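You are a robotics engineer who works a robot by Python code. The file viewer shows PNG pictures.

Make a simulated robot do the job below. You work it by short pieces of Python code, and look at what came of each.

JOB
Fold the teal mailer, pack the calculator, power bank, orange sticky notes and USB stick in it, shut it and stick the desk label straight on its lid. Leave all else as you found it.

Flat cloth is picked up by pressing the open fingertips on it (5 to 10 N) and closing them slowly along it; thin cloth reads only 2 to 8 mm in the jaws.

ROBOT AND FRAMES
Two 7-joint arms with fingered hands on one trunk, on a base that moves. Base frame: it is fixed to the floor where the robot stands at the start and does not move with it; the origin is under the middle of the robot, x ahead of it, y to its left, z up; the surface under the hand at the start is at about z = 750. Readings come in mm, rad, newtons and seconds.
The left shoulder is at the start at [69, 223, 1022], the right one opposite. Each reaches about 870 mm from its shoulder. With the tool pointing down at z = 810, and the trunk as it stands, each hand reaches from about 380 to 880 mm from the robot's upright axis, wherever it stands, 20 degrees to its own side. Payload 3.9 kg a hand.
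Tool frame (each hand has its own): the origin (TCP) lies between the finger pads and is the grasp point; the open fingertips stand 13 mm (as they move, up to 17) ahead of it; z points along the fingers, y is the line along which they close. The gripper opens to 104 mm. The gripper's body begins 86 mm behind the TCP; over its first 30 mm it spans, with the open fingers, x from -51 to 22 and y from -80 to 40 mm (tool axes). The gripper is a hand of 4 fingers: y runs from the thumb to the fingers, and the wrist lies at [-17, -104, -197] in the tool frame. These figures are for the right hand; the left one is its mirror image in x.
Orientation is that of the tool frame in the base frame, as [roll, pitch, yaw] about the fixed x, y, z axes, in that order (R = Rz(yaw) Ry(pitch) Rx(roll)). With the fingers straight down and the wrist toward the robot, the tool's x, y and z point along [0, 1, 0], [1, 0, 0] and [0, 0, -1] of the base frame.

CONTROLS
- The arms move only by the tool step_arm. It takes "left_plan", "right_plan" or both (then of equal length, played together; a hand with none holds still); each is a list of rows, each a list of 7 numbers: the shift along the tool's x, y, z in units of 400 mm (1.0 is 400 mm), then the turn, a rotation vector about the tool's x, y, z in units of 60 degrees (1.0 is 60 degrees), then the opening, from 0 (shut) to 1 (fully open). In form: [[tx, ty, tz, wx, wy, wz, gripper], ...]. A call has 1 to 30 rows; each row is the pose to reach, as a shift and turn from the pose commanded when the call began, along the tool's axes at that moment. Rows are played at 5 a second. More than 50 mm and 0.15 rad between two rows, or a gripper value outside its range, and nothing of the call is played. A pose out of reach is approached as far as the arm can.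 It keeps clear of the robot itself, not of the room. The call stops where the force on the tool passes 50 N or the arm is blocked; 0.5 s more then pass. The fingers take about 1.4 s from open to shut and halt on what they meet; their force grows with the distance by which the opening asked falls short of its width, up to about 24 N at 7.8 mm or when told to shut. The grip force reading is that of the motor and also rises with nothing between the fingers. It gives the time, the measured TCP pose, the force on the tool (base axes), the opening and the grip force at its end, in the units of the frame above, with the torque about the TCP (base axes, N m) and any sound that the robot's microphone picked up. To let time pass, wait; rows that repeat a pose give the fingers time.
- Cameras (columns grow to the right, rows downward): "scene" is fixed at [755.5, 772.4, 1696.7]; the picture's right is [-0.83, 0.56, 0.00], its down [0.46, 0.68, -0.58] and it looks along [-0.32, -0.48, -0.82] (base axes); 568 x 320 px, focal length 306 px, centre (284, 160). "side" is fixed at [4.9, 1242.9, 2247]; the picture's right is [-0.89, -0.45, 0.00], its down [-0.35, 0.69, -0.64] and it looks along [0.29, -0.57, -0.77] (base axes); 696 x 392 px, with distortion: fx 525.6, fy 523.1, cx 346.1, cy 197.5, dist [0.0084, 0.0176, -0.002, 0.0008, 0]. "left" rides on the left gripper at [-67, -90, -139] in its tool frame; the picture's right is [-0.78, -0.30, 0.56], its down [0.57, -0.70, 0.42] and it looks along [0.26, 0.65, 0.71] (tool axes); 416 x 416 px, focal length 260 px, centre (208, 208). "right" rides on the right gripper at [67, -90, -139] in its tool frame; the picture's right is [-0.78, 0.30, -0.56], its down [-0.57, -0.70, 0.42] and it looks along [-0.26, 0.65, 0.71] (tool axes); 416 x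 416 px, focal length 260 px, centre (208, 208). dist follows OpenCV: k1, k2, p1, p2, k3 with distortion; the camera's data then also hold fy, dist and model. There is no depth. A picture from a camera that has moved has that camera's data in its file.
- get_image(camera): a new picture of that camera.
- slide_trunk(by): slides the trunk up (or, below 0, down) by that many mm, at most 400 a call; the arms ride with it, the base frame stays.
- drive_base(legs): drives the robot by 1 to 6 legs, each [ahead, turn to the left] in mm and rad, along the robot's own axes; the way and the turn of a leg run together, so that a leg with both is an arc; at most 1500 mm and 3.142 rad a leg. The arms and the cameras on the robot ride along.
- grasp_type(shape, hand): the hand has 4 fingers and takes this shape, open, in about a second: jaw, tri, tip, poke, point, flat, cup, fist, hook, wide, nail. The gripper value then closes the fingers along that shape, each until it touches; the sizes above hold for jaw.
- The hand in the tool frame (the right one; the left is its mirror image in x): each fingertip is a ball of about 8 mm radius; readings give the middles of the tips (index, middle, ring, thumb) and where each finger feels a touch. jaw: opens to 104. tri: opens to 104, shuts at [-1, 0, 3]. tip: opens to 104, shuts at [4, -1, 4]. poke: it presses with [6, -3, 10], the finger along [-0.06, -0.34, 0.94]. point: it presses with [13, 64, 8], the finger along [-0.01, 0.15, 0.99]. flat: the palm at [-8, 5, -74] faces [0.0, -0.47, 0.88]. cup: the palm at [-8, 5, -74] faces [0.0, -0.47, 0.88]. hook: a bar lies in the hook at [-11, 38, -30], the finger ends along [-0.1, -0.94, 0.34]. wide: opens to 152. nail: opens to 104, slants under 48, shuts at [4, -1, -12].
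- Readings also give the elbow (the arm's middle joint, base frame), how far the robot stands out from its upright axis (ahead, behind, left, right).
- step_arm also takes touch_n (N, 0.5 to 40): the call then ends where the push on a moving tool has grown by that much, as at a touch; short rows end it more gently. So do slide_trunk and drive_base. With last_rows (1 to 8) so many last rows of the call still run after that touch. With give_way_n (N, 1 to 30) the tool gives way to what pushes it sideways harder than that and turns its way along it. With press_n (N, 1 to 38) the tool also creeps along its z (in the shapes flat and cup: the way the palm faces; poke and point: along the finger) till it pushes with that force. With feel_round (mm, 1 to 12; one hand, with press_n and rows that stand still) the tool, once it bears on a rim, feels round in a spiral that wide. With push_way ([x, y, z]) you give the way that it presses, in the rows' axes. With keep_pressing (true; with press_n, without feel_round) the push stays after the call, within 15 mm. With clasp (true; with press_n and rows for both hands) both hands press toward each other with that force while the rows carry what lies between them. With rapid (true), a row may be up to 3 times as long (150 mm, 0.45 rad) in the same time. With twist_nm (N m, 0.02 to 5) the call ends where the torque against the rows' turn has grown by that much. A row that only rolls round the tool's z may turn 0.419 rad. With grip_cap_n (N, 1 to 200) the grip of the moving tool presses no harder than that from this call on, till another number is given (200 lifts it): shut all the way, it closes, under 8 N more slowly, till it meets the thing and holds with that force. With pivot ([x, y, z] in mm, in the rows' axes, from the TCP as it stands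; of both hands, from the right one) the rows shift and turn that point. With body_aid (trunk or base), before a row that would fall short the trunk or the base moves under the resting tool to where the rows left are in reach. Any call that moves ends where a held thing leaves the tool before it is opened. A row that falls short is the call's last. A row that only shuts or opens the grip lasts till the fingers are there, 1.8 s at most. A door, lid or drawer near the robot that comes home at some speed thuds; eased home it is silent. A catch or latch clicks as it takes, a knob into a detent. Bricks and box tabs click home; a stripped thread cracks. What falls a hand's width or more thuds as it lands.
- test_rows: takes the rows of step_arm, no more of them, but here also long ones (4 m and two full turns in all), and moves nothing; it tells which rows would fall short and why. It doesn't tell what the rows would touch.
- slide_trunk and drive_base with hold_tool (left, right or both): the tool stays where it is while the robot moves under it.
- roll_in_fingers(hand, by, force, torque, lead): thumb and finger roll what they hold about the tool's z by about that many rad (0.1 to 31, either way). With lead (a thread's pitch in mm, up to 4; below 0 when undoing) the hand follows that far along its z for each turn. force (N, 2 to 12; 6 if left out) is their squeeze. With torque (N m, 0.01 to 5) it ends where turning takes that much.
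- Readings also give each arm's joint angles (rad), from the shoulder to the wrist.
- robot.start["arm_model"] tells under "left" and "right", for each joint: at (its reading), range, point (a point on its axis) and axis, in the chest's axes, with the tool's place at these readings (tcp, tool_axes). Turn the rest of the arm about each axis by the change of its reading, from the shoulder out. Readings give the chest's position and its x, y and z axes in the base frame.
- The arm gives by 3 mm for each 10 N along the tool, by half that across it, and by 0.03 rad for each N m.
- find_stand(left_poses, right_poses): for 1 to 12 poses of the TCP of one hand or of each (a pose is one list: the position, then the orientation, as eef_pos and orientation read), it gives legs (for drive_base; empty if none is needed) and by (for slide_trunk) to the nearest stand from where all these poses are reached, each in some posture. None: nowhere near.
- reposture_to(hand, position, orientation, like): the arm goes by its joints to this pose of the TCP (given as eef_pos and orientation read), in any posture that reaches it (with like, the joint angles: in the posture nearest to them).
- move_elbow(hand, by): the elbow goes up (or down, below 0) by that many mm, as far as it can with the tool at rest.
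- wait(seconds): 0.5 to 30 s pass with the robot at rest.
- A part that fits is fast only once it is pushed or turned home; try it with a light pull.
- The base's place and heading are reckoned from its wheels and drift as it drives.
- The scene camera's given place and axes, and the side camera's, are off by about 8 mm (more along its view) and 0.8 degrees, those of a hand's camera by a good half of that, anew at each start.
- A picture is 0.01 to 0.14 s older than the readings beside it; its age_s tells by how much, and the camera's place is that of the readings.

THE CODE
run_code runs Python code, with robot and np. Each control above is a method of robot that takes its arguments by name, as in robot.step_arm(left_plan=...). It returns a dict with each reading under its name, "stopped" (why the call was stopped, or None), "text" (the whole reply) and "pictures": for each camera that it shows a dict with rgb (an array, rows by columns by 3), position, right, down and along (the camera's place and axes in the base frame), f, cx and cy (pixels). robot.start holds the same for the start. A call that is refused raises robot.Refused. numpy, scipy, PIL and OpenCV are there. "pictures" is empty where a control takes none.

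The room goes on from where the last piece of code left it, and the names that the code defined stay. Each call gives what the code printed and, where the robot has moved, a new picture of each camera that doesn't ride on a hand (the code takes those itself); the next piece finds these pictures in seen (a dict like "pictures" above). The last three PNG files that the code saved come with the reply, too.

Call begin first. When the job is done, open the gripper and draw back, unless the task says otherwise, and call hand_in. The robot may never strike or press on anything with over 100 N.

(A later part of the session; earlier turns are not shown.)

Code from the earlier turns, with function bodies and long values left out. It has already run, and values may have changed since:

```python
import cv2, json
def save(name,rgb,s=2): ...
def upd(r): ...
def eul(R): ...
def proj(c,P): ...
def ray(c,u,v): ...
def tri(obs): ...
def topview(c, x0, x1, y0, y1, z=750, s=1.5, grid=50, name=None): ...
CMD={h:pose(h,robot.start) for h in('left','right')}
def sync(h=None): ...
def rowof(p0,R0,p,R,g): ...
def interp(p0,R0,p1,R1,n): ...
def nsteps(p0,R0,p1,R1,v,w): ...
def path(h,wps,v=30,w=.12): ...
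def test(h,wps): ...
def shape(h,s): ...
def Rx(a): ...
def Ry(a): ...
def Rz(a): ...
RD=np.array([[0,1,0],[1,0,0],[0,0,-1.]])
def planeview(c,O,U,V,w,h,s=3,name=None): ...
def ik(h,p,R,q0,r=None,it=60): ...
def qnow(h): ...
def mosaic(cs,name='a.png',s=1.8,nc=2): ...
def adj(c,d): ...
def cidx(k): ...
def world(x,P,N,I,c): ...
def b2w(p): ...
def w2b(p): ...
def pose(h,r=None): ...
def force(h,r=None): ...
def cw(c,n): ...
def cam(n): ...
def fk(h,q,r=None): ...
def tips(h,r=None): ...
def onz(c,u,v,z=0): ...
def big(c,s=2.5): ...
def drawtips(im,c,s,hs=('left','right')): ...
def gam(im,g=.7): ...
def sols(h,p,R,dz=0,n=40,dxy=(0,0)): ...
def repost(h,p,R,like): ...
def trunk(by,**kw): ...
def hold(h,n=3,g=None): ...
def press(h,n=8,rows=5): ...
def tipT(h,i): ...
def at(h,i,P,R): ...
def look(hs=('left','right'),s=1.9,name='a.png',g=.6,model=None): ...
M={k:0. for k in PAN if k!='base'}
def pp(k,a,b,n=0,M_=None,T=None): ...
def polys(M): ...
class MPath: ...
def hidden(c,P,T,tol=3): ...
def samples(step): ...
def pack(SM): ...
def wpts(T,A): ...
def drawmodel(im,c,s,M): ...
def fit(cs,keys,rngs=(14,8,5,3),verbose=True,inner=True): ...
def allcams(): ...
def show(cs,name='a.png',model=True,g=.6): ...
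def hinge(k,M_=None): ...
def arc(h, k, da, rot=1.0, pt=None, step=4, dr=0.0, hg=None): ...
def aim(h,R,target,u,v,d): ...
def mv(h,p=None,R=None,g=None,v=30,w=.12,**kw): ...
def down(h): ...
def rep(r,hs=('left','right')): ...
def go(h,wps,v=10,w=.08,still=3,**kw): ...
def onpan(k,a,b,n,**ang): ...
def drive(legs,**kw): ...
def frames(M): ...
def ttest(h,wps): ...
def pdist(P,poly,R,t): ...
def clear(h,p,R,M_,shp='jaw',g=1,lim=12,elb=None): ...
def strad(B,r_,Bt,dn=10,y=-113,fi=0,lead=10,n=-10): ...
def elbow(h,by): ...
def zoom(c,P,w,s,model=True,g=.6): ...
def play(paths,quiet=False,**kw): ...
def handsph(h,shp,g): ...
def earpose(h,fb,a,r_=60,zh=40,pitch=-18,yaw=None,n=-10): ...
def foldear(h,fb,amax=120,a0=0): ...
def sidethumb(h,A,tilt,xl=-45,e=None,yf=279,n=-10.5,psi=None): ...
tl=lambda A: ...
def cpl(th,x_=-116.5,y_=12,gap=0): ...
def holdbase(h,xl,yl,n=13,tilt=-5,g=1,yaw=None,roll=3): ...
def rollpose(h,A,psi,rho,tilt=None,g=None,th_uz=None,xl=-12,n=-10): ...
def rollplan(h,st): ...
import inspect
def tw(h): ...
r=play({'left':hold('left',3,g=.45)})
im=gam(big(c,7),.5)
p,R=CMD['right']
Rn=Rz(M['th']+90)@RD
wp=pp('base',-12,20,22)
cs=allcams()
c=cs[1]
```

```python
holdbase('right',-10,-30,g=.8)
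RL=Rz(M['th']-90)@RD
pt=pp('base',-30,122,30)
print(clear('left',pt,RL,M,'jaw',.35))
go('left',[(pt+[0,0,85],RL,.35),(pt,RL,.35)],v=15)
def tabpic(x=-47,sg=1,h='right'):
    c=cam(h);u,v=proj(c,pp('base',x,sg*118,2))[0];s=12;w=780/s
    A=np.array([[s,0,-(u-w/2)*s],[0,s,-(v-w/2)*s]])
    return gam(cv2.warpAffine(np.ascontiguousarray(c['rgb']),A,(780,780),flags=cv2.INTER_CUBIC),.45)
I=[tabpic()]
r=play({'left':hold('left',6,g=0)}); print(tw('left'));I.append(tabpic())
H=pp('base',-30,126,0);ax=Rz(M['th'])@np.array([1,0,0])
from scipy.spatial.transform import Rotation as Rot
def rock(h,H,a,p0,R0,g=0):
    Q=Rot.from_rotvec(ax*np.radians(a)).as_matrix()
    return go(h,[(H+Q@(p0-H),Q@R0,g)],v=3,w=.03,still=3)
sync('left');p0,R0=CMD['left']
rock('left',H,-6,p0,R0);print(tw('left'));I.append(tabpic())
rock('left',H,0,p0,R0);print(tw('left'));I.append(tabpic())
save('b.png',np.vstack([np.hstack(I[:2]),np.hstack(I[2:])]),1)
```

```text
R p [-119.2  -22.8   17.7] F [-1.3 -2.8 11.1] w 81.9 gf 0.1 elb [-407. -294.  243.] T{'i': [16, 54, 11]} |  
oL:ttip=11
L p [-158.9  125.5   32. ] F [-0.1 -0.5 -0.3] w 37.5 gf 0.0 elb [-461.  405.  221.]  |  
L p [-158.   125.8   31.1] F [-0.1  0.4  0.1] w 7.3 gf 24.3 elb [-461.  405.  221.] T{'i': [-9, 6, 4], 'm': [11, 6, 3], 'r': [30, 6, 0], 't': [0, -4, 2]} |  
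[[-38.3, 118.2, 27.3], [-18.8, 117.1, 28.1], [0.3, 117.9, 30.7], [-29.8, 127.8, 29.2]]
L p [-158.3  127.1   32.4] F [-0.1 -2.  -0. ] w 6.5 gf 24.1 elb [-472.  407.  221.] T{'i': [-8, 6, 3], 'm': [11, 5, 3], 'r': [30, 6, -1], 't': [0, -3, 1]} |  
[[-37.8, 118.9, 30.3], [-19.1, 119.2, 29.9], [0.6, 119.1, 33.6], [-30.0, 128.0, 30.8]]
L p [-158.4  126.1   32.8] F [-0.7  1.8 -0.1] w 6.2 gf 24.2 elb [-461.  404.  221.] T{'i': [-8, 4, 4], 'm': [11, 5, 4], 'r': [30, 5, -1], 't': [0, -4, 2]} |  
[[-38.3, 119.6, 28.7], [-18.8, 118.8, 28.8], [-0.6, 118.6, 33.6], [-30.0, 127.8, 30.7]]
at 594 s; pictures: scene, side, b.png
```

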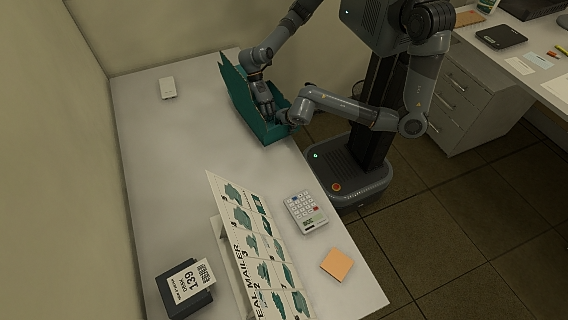

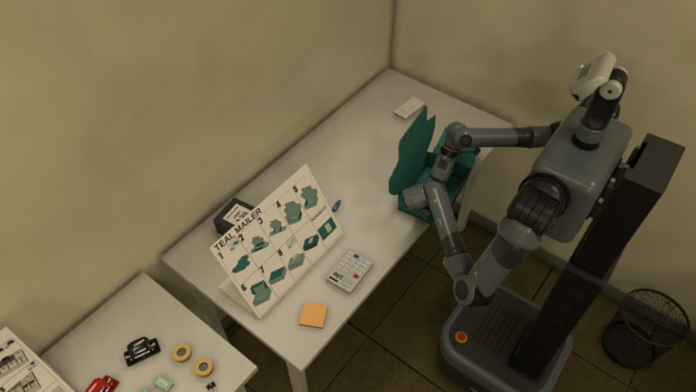

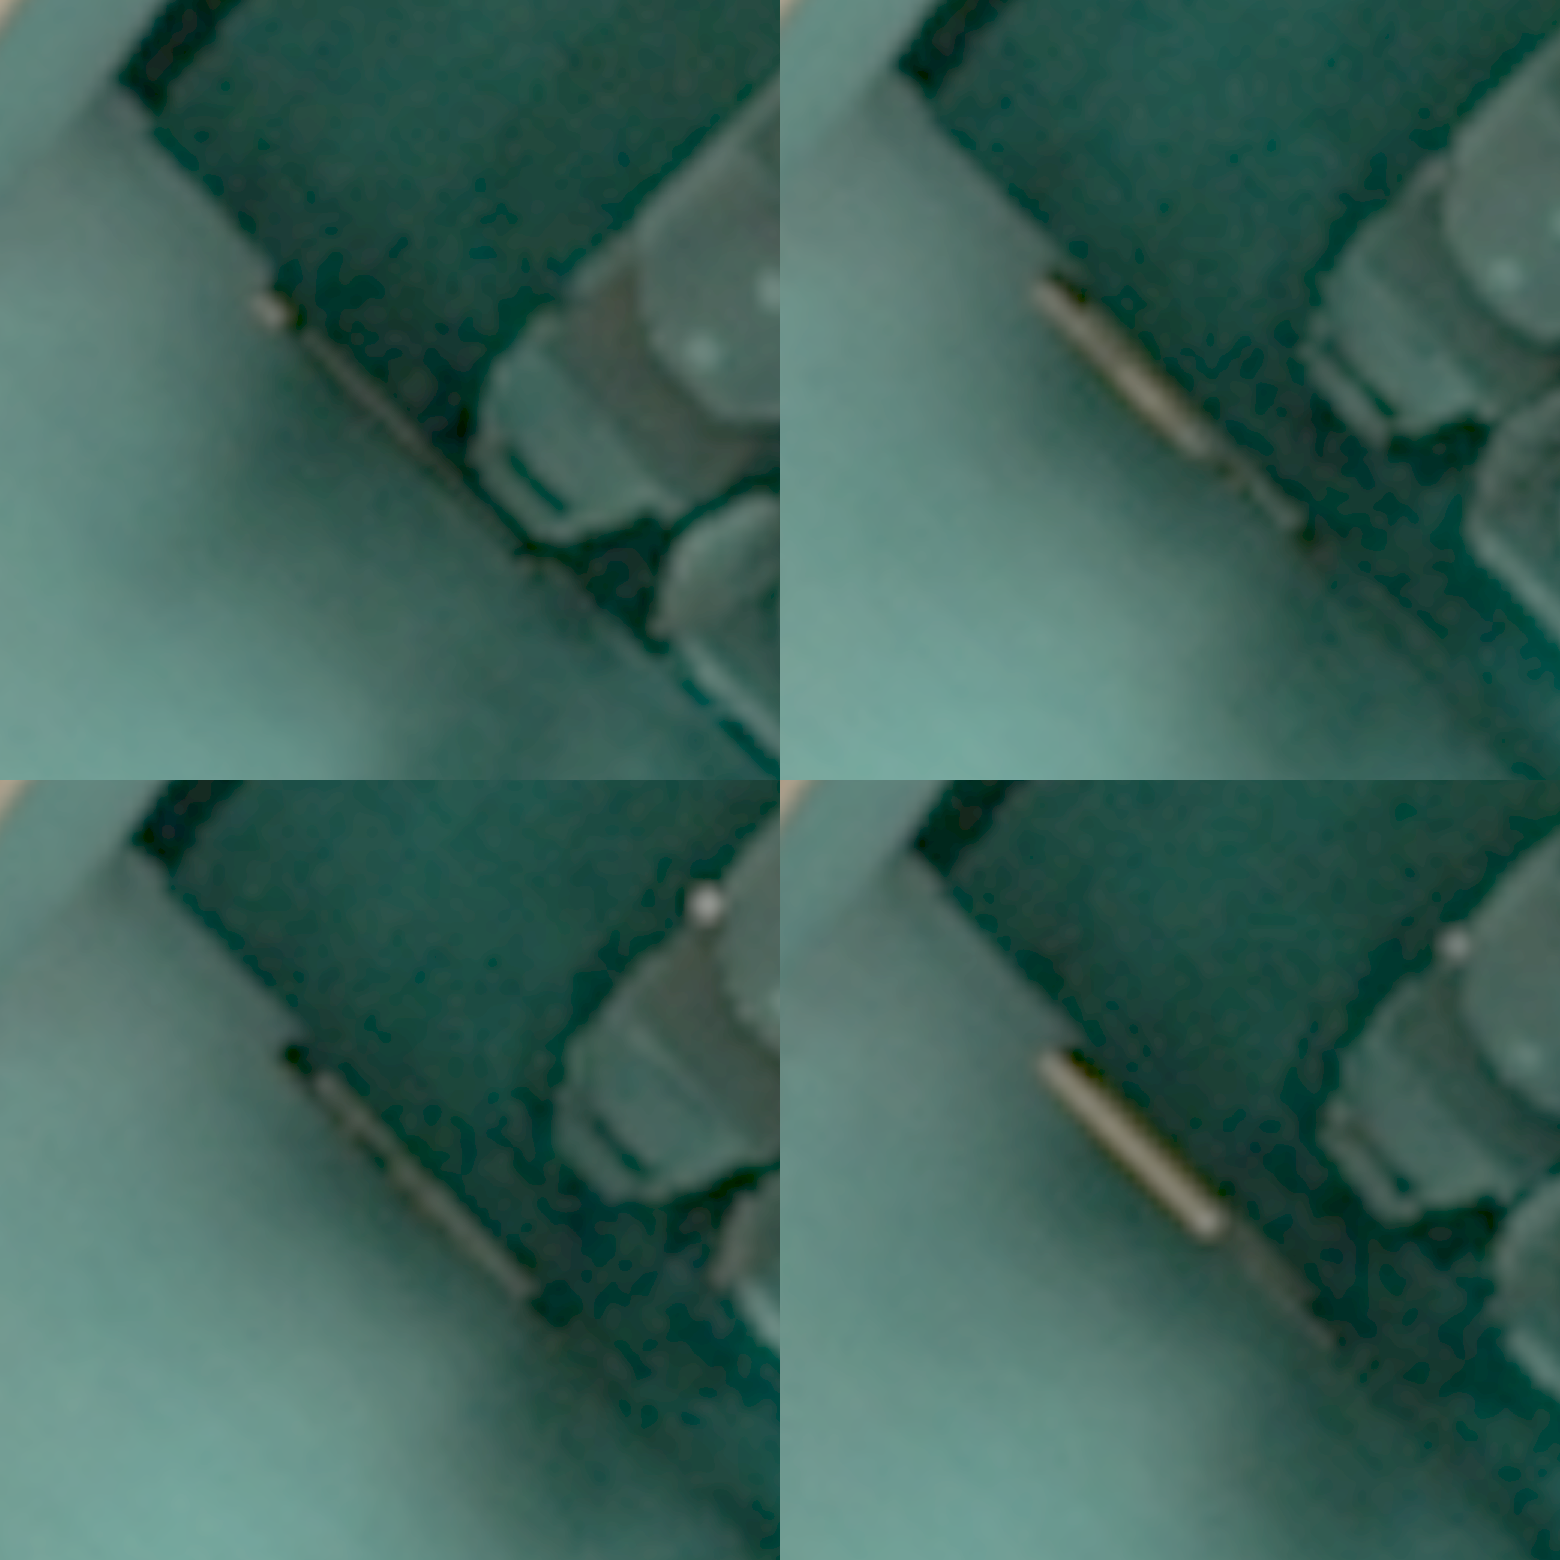

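```python
r=play({'left':hold('left',3,g=.45)})
sync('left');p,R=CMD['left']
go('left',[(p+[0,0,90],R,.45),(p+[-10,50,130],R,.45)],v=20)
p,R=pose('right');sync('right')
mv('right',p+[0,0,14],v=6,quiet=True);sync('right')
RR=Rz(M['th']+90)@RD
for q in (pp('base',-20,-20,60),pp('base',-20,-20,140),pp('base',-25,-90,200),pp('base',-40,-330,220)):
    print(clear('right',q,RR,M,'jaw',.8))
print(ttest('right',[(pp('base',-20,-20,140),RR),(pp('base',-25,-90,200),RR),(pp('base',-40,-330,220),RR),(pp('base',-45,-300,150),RR)]))
print(pp('iR',-45,-292,0),pp('iR',-45,-207,0))
```

```text
L p [-158.4  125.2   33.5] F [ 0.1  0.2 -0.7] w 47.7 gf 0.1 elb [-459.  405.  222.] T{'i': [-10, 25, 7]} |  
L p [-167.3  175.8  163.6] F [-0.   0.3  0.2] w 47.7 gf 0.1 elb [-454.  439.  239.]  |  
!! right off by [-0.9 -0.6 -7.4]




every row is in reach
[-123.58 -253.29  103.83] [-132.27 -187.26   51.01]
at 599 s; pictures: scene, side
```

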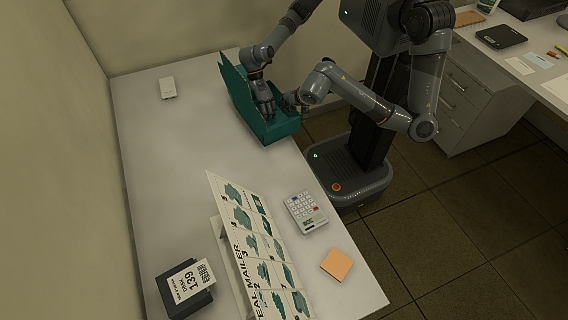

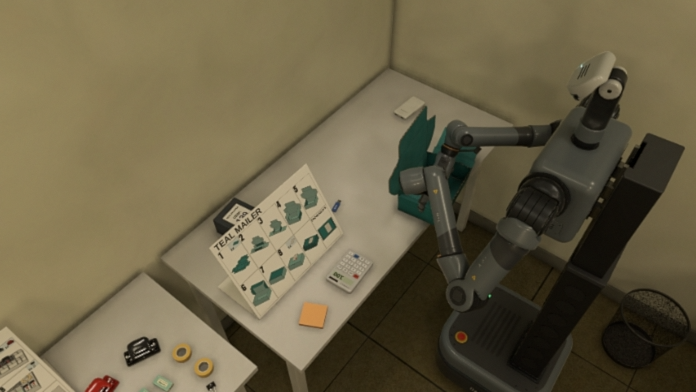

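```python
go('right',[(pp('base',-20,-20,140),RR,.6),(pp('base',-25,-90,180),RR,.6),(pp('base',-45,-290,180),RR,.6)],v=25)
RL=Rz(M['th']-90)@RD
for q in (pp('base',-15,100,160),pp('base',-15,40,140),pp('base',-10,40,60),pp('base',-10,40,14)): print(clear('left',q,RL,M,'jaw',.8))
go('left',[(pp('base',-15,100,160),RL,.8),(pp('base',-15,30,140),RL,.8),(pp('base',-10,30,60),RL,.8)],v=20)
holdbase('left',-10,30,g=.8)
cs=allcams(); fit(cs,['x','y','th','oR','eFR','eBR'],[3,3,2,6,8,8]); show(cs)
```

```text
R p [-118.  -287.4  180.7] F [ 0.  -0.3 -0.1] w 63.9 gf 0.0 elb [-436. -398.  335.]  |  



base:mtip=-0 base:itip=1 base:ttip=1 table:mtip=2
L p [-125.6   36.9   60.6] F [ 0.1 -0.2  0. ] w 80.9 gf 0.1 elb [-400.  359.  220.] T{'t': [-4, -57, 11]} |  
L p [-125.7   34.9   18.2] F [-1.2  2.1 11. ] w 82.3 gf 0.0 elb [-407.  359.  215.] T{'i': [-16, 53, 10]} |  
x=-112.4±0.1 y=9.4±0.2 th=7.3±0.1 oR=38.2±0.2 eFR=88.2±0.8 eBR=80.4±1.1 n [97, 41, 219, 223] med 0.78
at 612 s; pictures: scene, side, a.png
```

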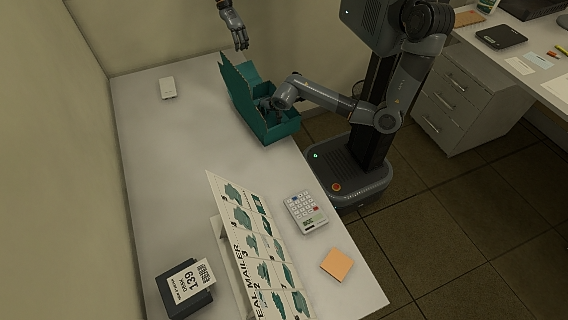

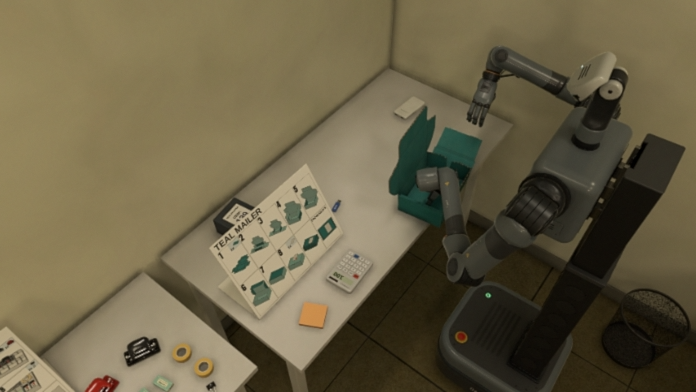

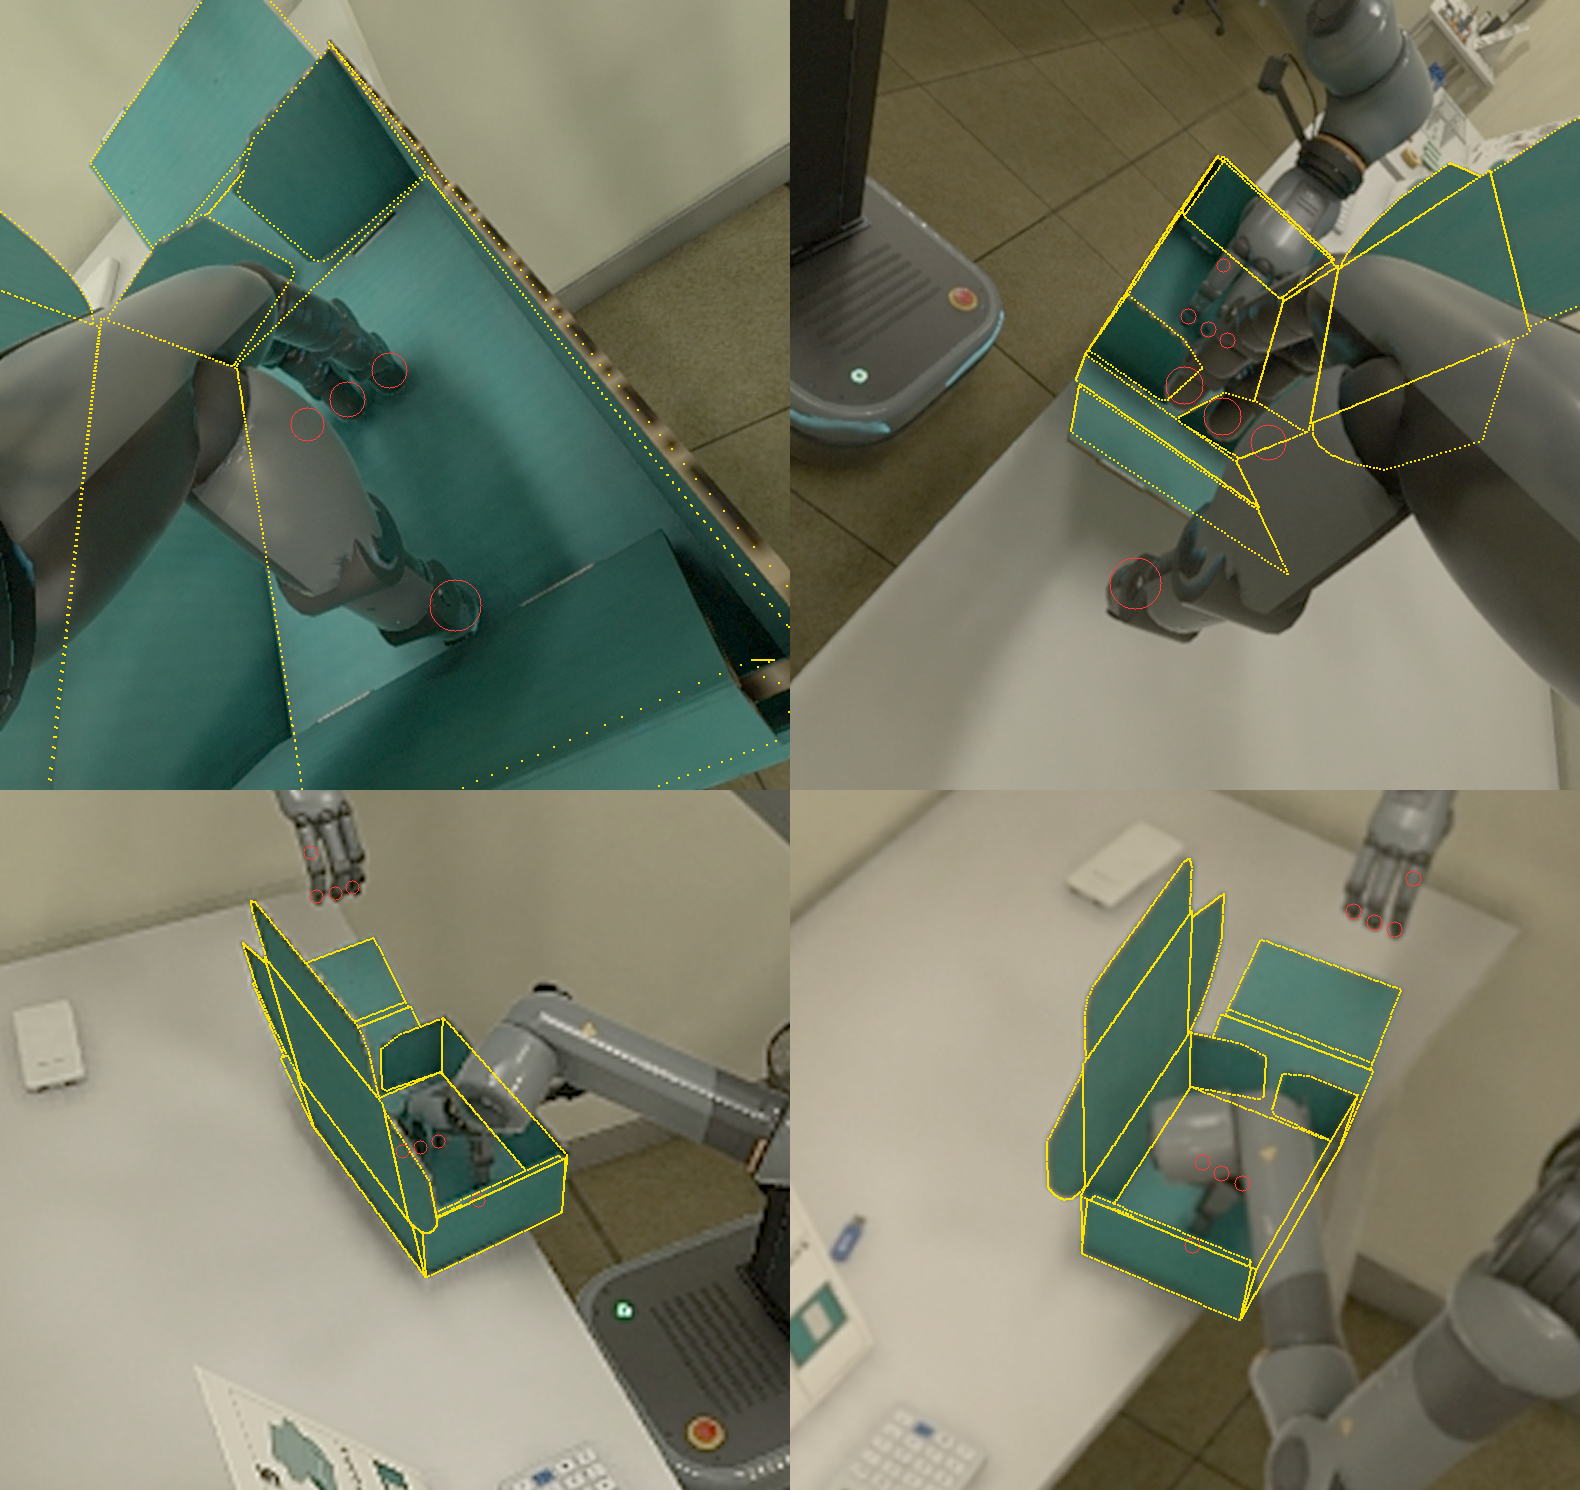

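```python
h='right'
shape(h,'nail')
st=lambda A,e,yf=283,n=-10.5,t=None:sidethumb(h,A,tl(A) if t is None else t,-22,e,yf,n)+(.42,)
A0=M['oR']
W1=[st(A0,0,325,10),st(A0,0,322,-15),st(A0,0,283,-15)]
W2=[st(A0,0),st(42,6),st(48,12),st(60,12),st(73,12),st(86,12)]
for w in W1+W2: print(w[0].round(0),(w[0]+w[1]@np.array([-17,-104,-197])).round(0))
print(ttest(h,[w[:2] for w in W1+W2]))
go(h,[(W1[0][0]+[0,-5,30],W1[0][1],.42)]+W1,v=10)
cs=allcams(); show(cs)
```

```text
[-103. -235.  129.] [ -67. -388.  288.]
[-102. -248.  107.] [ -65. -401.  266.]
[-106. -218.   83.] [ -69. -370.  242.]
[-106. -215.   87.] [ -69. -368.  246.]
[-108. -199.  106.] [ -72. -348.  269.]
[-111. -175.  124.] [ -76. -316.  294.]
[-115. -147.  137.] [ -81. -274.  318.]
[-119. -114.  145.] [ -87. -230.  334.]
[-123.  -79.  146.] [ -93. -184.  341.]
every row is in reach
R p [-104.4 -218.2   83.5] F [ 0.  -0.3 -0.2] w 43.7 gf 0.1 elb [-419. -348.  280.]  |
at 618 s; pictures: scene, side, a.png
```

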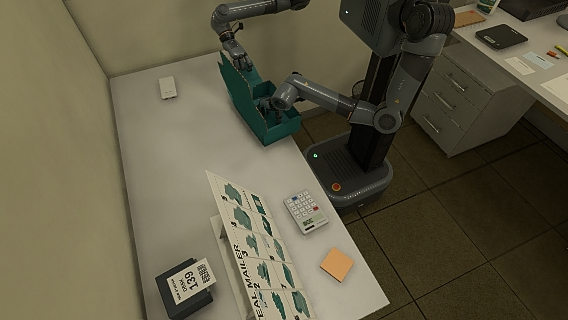

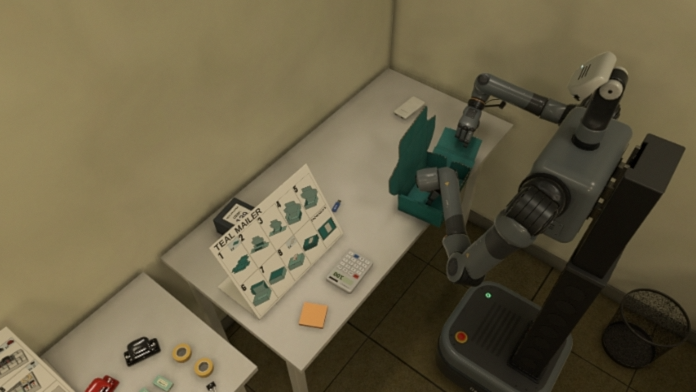

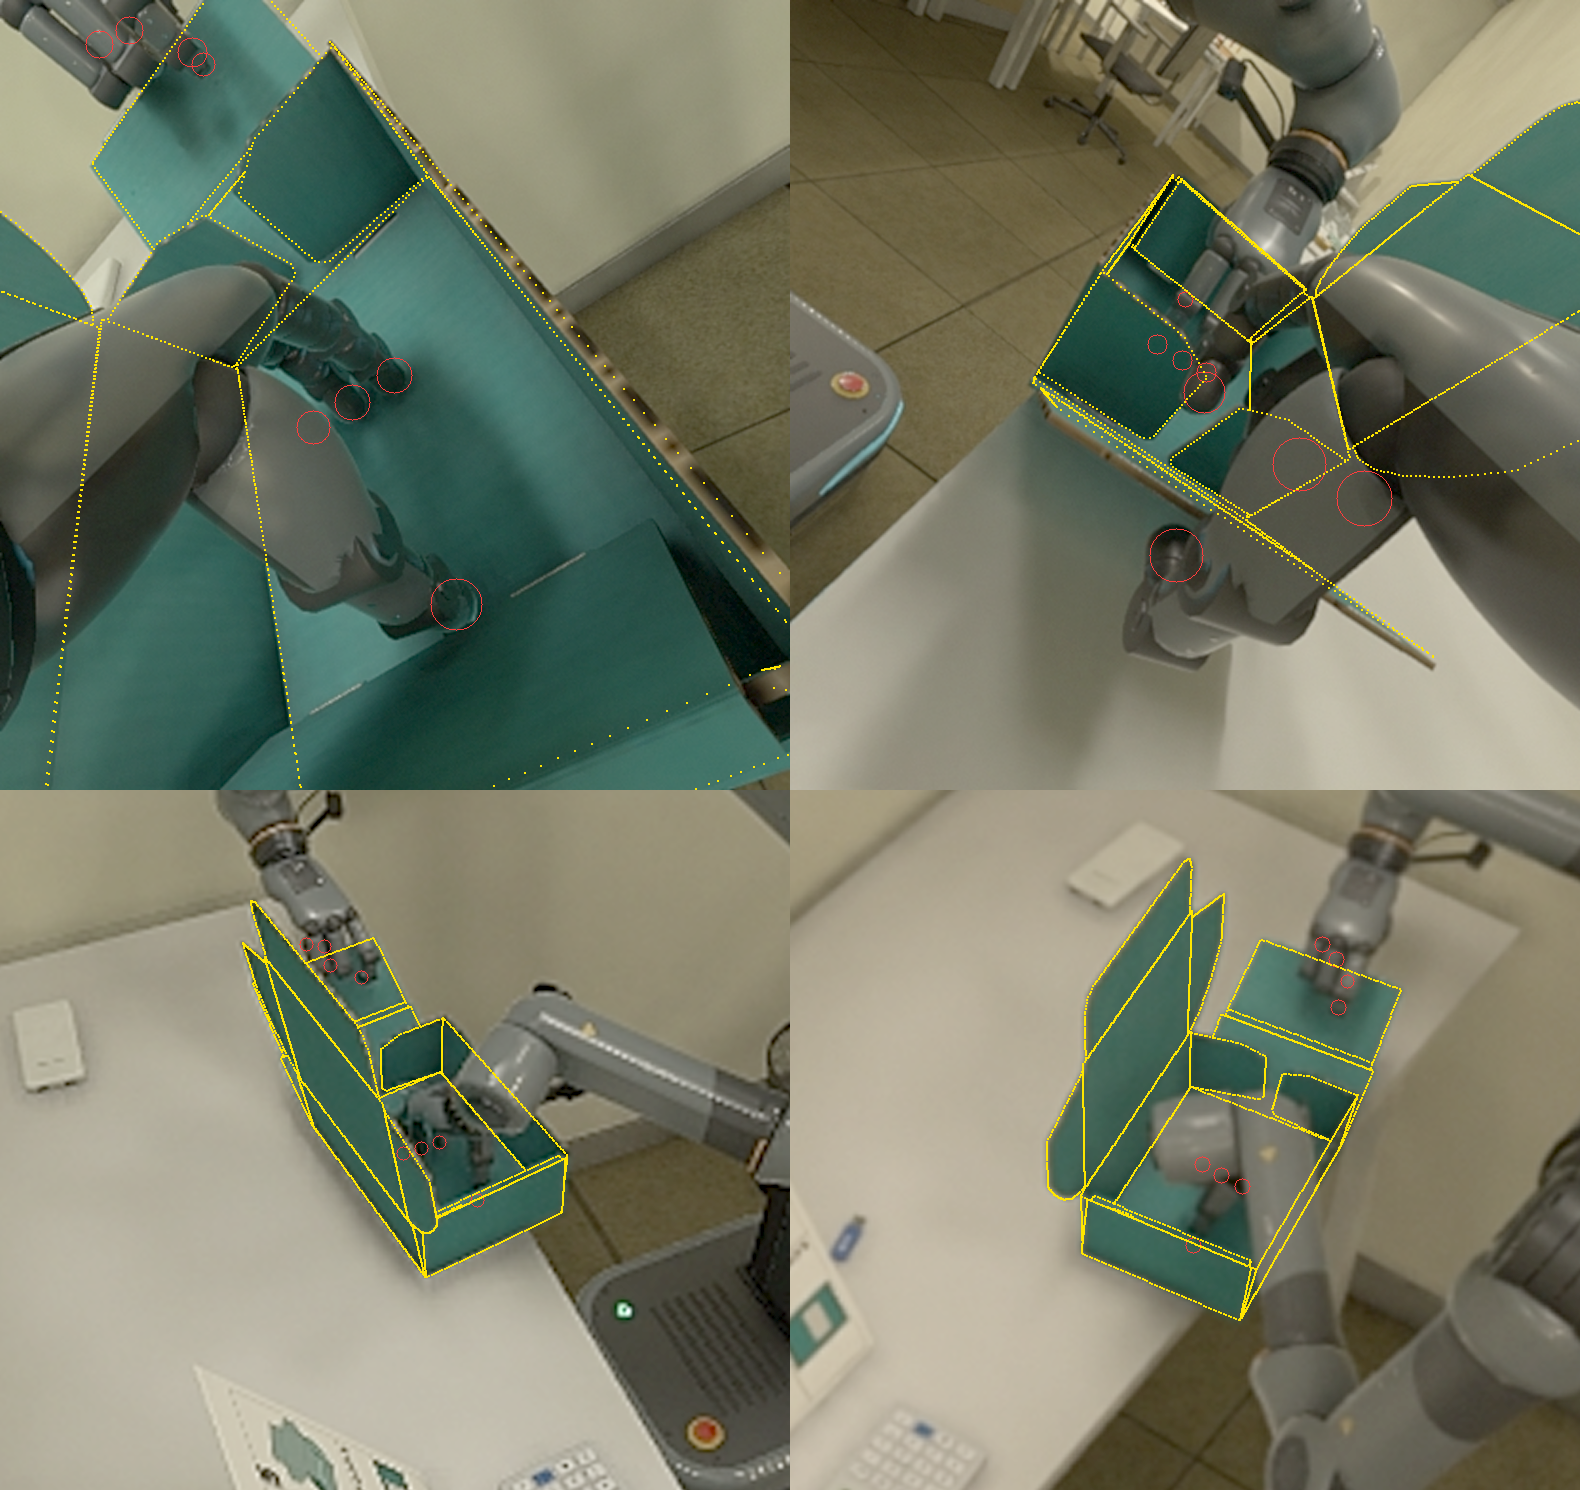

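```python
for w in W2: go(h,[w],v=8,still=1)
W3=[st(90,19,t=-3),st(91,26,t=-6),st(92,34,t=-8)]
for w in W3: go(h,[w],v=6,still=2)
M.update(oR=90,sR=34,iR=34)
cs=allcams(); fit(cs,['x','y','th'],[3,3,2]); show(cs)
```

```text
R p [-105.8 -214.    86.5] F [-0.4  0.4  0. ] w 43.6 gf 0.0 elb [-418. -350.  284.]  |  
R p [-108.1 -199.1  105.1] F [ 1.1  0.4 -0.4] w 43.6 gf 0.0 elb [-424. -350.  283.]  |  
R p [-110.  -175.9  124. ] F [-0.2 -0.3  0.5] w 44.3 gf 0.1 elb [-425. -352.  283.] T{'t': [0, -22, -17]} |  
R p [-114.9 -146.   136.2] F [ 0.8 -0.5 -0.5] w 44.3 gf 0.0 elb [-424. -350.  288.] T{'t': [0, -23, -14]} |  
R p [-118.  -113.5  144.8] F [-1.4  0.2 -0.8] w 43.5 gf 0.0 elb [-417. -345.  284.] T{'t': [1, -22, -13]} |  
R p [-122.9  -78.5  147.1] F [ 0.1 -1.6 -0.1] w 43.5 gf 0.0 elb [-402. -338.  279.] T{'t': [-3, -24, -6]} |  
R p [-126.3  -51.9  140.6] F [ 0.  -1.6  0.6] w 43.4 gf 0.0 elb [-403. -325.  268.] T{'t': [-3, -24, -5]} |  
R p [-127.4  -34.   129.5] F [ 0.4 -1.1  1.4] w 43.5 gf 0.1 elb [-402. -320.  263.] T{'t': [-4, -24, -5]} |  
R p [-129.8  -20.   113.3] F [ 0.1 -1.   1.5] w 44.6 gf 0.0 elb [-406. -311.  258.] T{'t': [6, -27, -5]} |  
x=-113.0±0.1 y=10.1±0.2 th=7.2±0.1 n [19, 50, 168, 155] med 0.33
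at 631 s; pictures: scene, side, a.png
```

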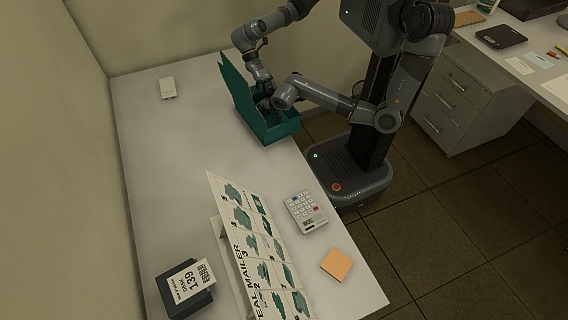

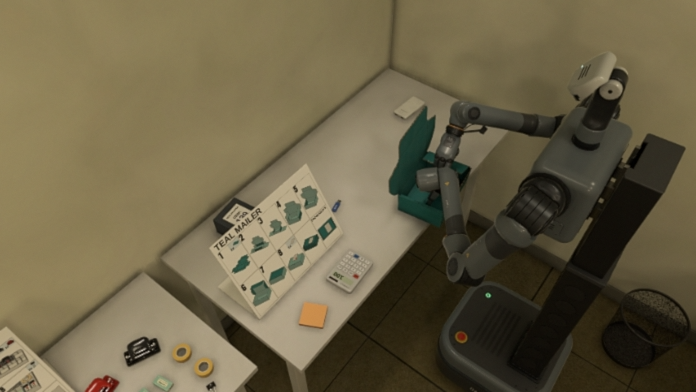

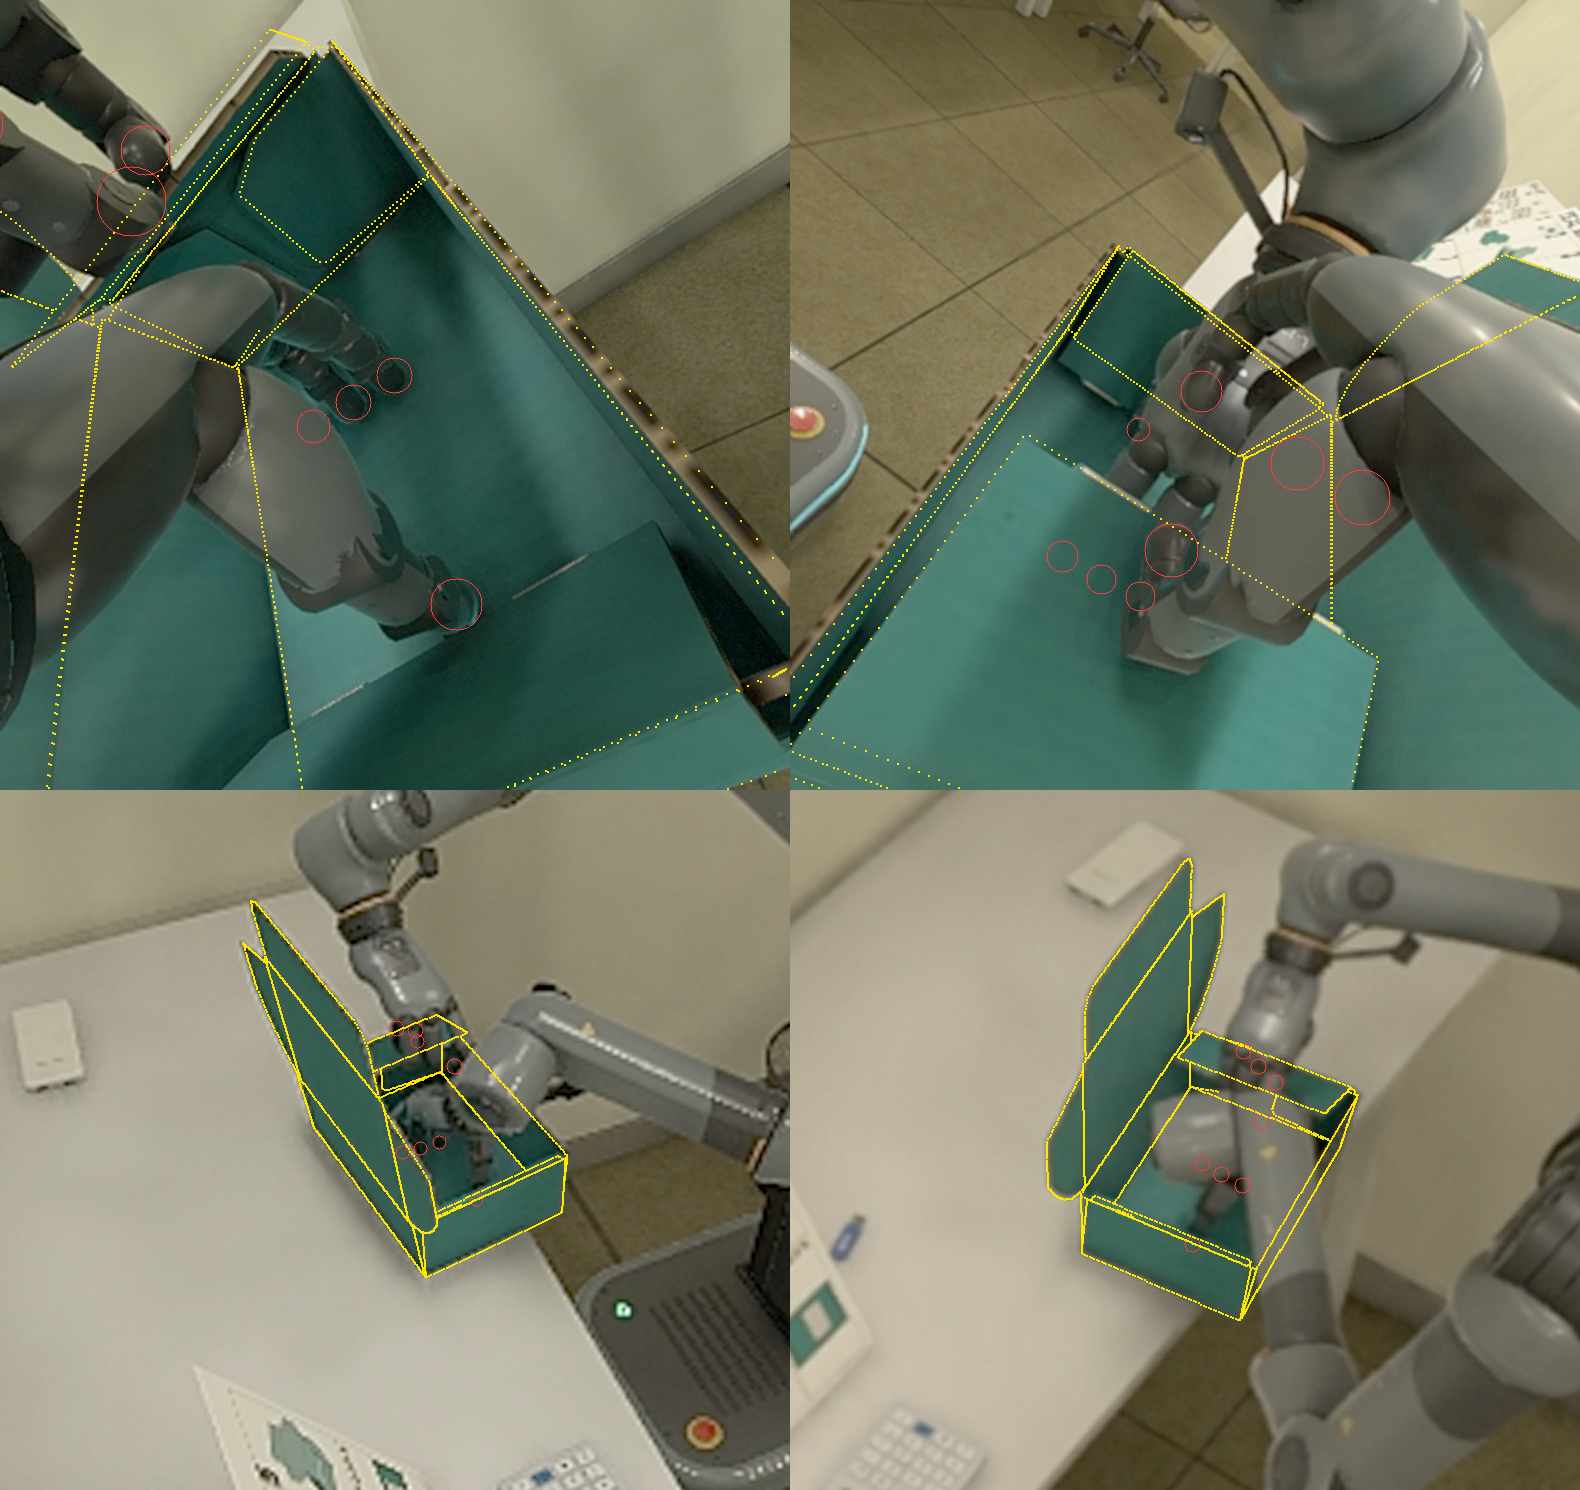

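```python
def loc(P): return Rz(-M['th'])@(np.array(P)-[M['x'],M['y'],0])
c=cs[0]
for z in (3,6,10,15):
    print(z,[loc(onz(c,u/1.9,v/1.9,z)).round(1) for u,v in ((657,520),(512,597),(312,717))])
c=cs[1]
for z in (3,6,10,15):
    print(z,[loc(onz(c,(u-790)/1.9,v/1.9,z)).round(1) for u,v in ((1058,372),(1085,383),(1120,405))])
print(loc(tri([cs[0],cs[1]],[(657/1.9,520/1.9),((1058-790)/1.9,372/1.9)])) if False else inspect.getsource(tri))
print(tw('left'))
save('b.png',np.hstack([gam(big(cs[0],3.8),.5)[600:,780:],gam(big(cs[1],7.6),.5)[900:1881,800:1580]]),1)
```

```text
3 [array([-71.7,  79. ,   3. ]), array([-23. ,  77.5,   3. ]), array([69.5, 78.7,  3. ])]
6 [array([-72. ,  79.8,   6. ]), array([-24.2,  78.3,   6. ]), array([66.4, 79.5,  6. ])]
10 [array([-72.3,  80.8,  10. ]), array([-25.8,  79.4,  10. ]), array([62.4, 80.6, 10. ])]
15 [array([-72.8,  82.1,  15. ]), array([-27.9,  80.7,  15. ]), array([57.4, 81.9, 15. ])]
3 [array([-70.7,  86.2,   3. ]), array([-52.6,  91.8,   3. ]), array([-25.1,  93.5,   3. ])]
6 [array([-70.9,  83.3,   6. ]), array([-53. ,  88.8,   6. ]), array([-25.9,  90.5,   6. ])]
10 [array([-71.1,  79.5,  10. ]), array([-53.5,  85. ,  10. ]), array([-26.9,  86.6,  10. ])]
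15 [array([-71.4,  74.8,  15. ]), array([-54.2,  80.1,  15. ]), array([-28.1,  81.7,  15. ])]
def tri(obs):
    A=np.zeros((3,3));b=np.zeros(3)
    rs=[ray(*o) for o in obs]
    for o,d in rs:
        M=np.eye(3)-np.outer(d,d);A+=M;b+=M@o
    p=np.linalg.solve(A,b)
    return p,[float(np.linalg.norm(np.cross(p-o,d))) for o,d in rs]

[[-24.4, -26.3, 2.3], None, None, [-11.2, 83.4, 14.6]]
at 631 s; pictures: b.png
```

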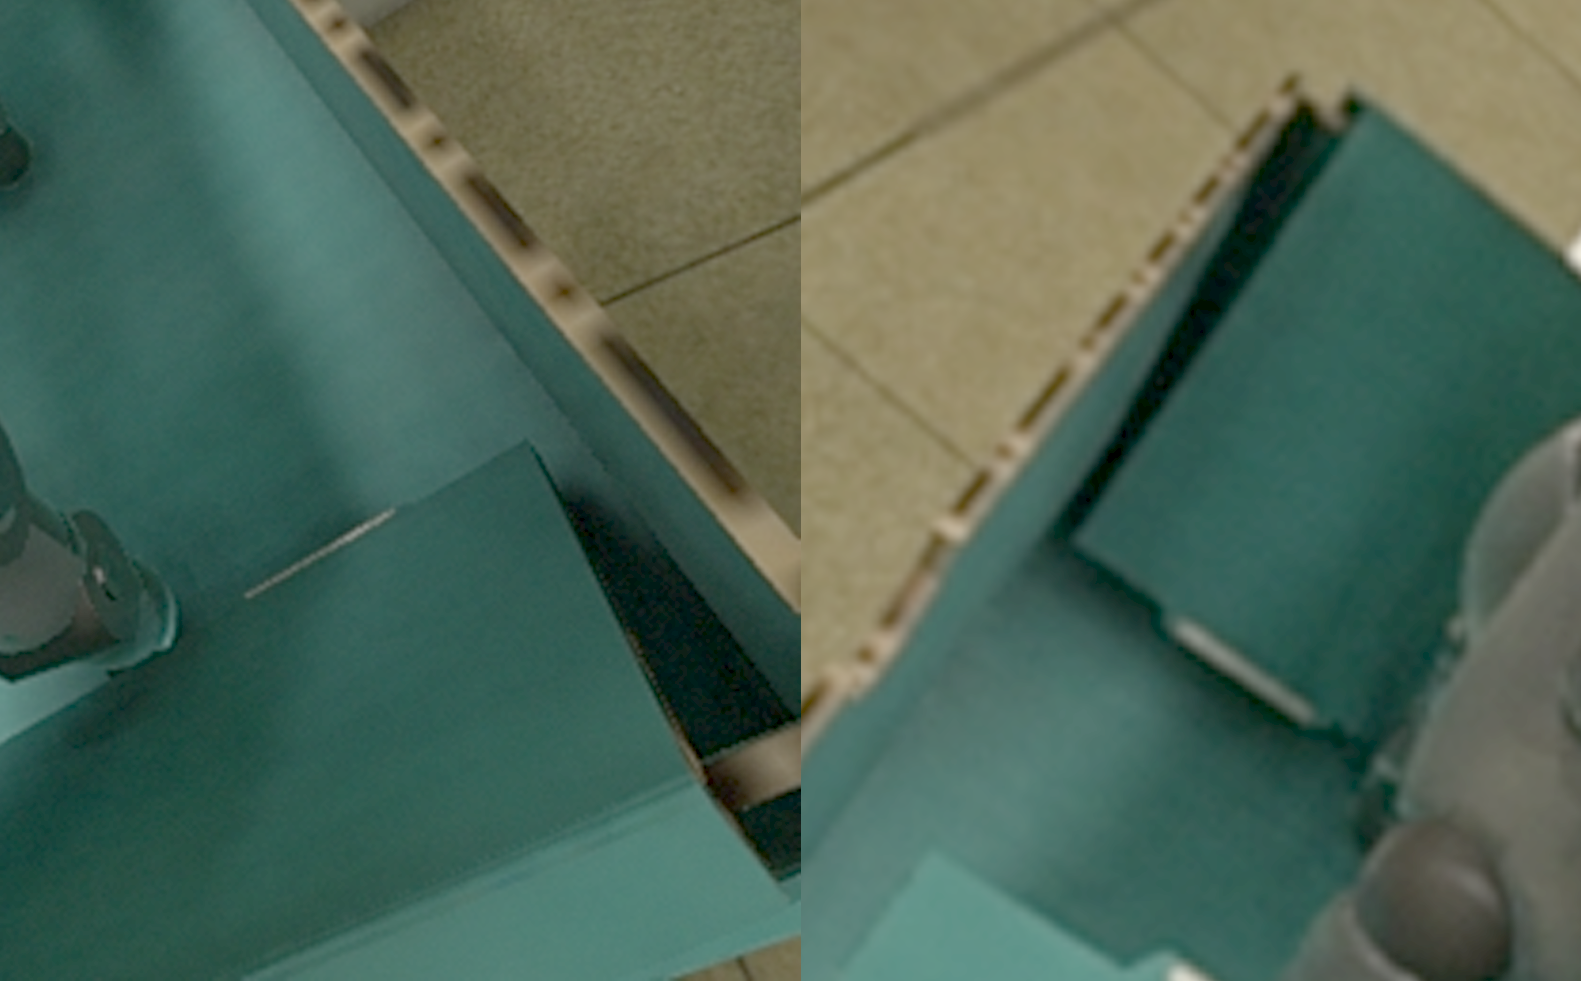

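```python
M.update(sL=76,iL=76)
h='right'
go(h,[st(90,19,t=-3),st(80,12),st(66,10),st(52,8,n=-16)],v=12,still=2)
p,R=CMD[h]
go(h,[(p+[0,-15,15],R,.42),(p+[0,-20,55],R,.42)],v=12)
shape(h,'jaw')
M.update(oR=55,sR=9,iR=9)
cs=allcams(); fit(cs,['x','y','th','oR','iR'],[3,3,2,10,15]); show(cs)
RP_=rollplan(h,((48,22,-30),(58,24,-26),(68,26,-24),(78,29,-24),(87,33,-24)))
for w in RP_: print(w[0].round(0),round(w[2],2),clear(h,w[0],w[1],w[3],'jaw',w[2]))
print(pose(h)[0]); print(ttest(h,[w[:2] for w in RP_]))
```

```text
R p [-109.3 -179.8  122.9] F [-0.5 -1.2  2.5] w 44.4 gf 0.1 elb [-428. -358.  292.] T{'m': [-12, 2, -22]} |  
R p [-110.4 -199.9  178. ] F [-0.2  0.6  0. ] w 44.4 gf 0.0 elb [-424. -373.  305.]  |  
x=-112.1±0.1 y=9.0±0.3 th=7.5±0.1 oR=58.0±0.8 iR=15.4±1.4 n [55, 33, 175, 172] med 0.65
[ -90. -251.  102.] 0.83 iR:idip=-1 iR:mdip=-1 iR:rdip=-1
[ -93. -228.  119.] 0.83 iR:mtip=-0 iR:itip=-0 iR:rtip=1
[ -97. -202.  130.] 0.83 iR:mtip=-1 iR:itip=-0 iR:rtip=1
[-100. -173.  134.] 0.83 iR:mtip=-1 iR:itip=0 iR:rtip=2
[-104. -145.  132.] 0.83 iR:mtip=-1 iR:itip=0 iR:rtip=3
[-107. -125.  124.] 0.83 iR:mtip=-1 iR:itip=0 iR:rtip=3
[-108. -111.  111.] 0.83 iR:mtip=-1 iR:itip=0 iR:rtip=3
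[-110. -102.   94.] 0.83 iR:mtip=-1 iR:itip=0 iR:rtip=3
[-111.  -93.   78.] 0.74 eFR:ttip=5 oR:ttip=4 iR:mtip=-1 iR:itip=0 iR:rtip=3
[-111.  -91.   70.] 0.67 eFR:ttip=2 oR:ttip=1 iR:mtip=-1 iR:itip=0 iR:rtip=3
[-111.  -92.   62.] 0.61 eFR:ttip=1 eBR:ttip=12 oR:ttip=1 oR:tip2=12 iR:mtip=-1 iR:itip=0 iR:rtip=2
[-111.  -94.   55.] 0.54 eFR:ttip=1 eFR:tip2=12 eBR:ttip=12 oR:ttip=1 oR:tip2=11 iR:mtip=-1 iR:itip=0 iR:rtip=2
[-110.  -98.   48.] 0.45 eFR:ttip=1 eFR:tip2=11 eBR:ttip=11 oR:ttip=0 oR:tip2=10 iR:mtip=-1 iR:itip=-0 iR:rtip=2
[-110. -102.   43.] 0.36 eFR:ttip=1 eFR:tip2=11 eBR:ttip=11 oR:ttip=0 oR:tip2=10 iR:mtip=-1 iR:itip=-0 iR:rtip=1
[-109. -107.   39.] 0.27 eFR:ttip=1 eFR:tip2=11 eBR:ttip=11 oR:ttip=0 oR:tip2=10 iR:mtip=-0 iR:itip=-0 iR:rtip=1
[-108. -112.   36.] 0.17 eFR:ttip=1 eFR:tip2=11 eFR:itip=11 eBR:ttip=11 oR:ttip=0 oR:tip2=10 iR:mtip=-0 iR:itip=-0 iR:rtip=0
[-110.42 -199.84  177.9 ]
every row is in reach
at 637 s; pictures: scene, side, a.png
```

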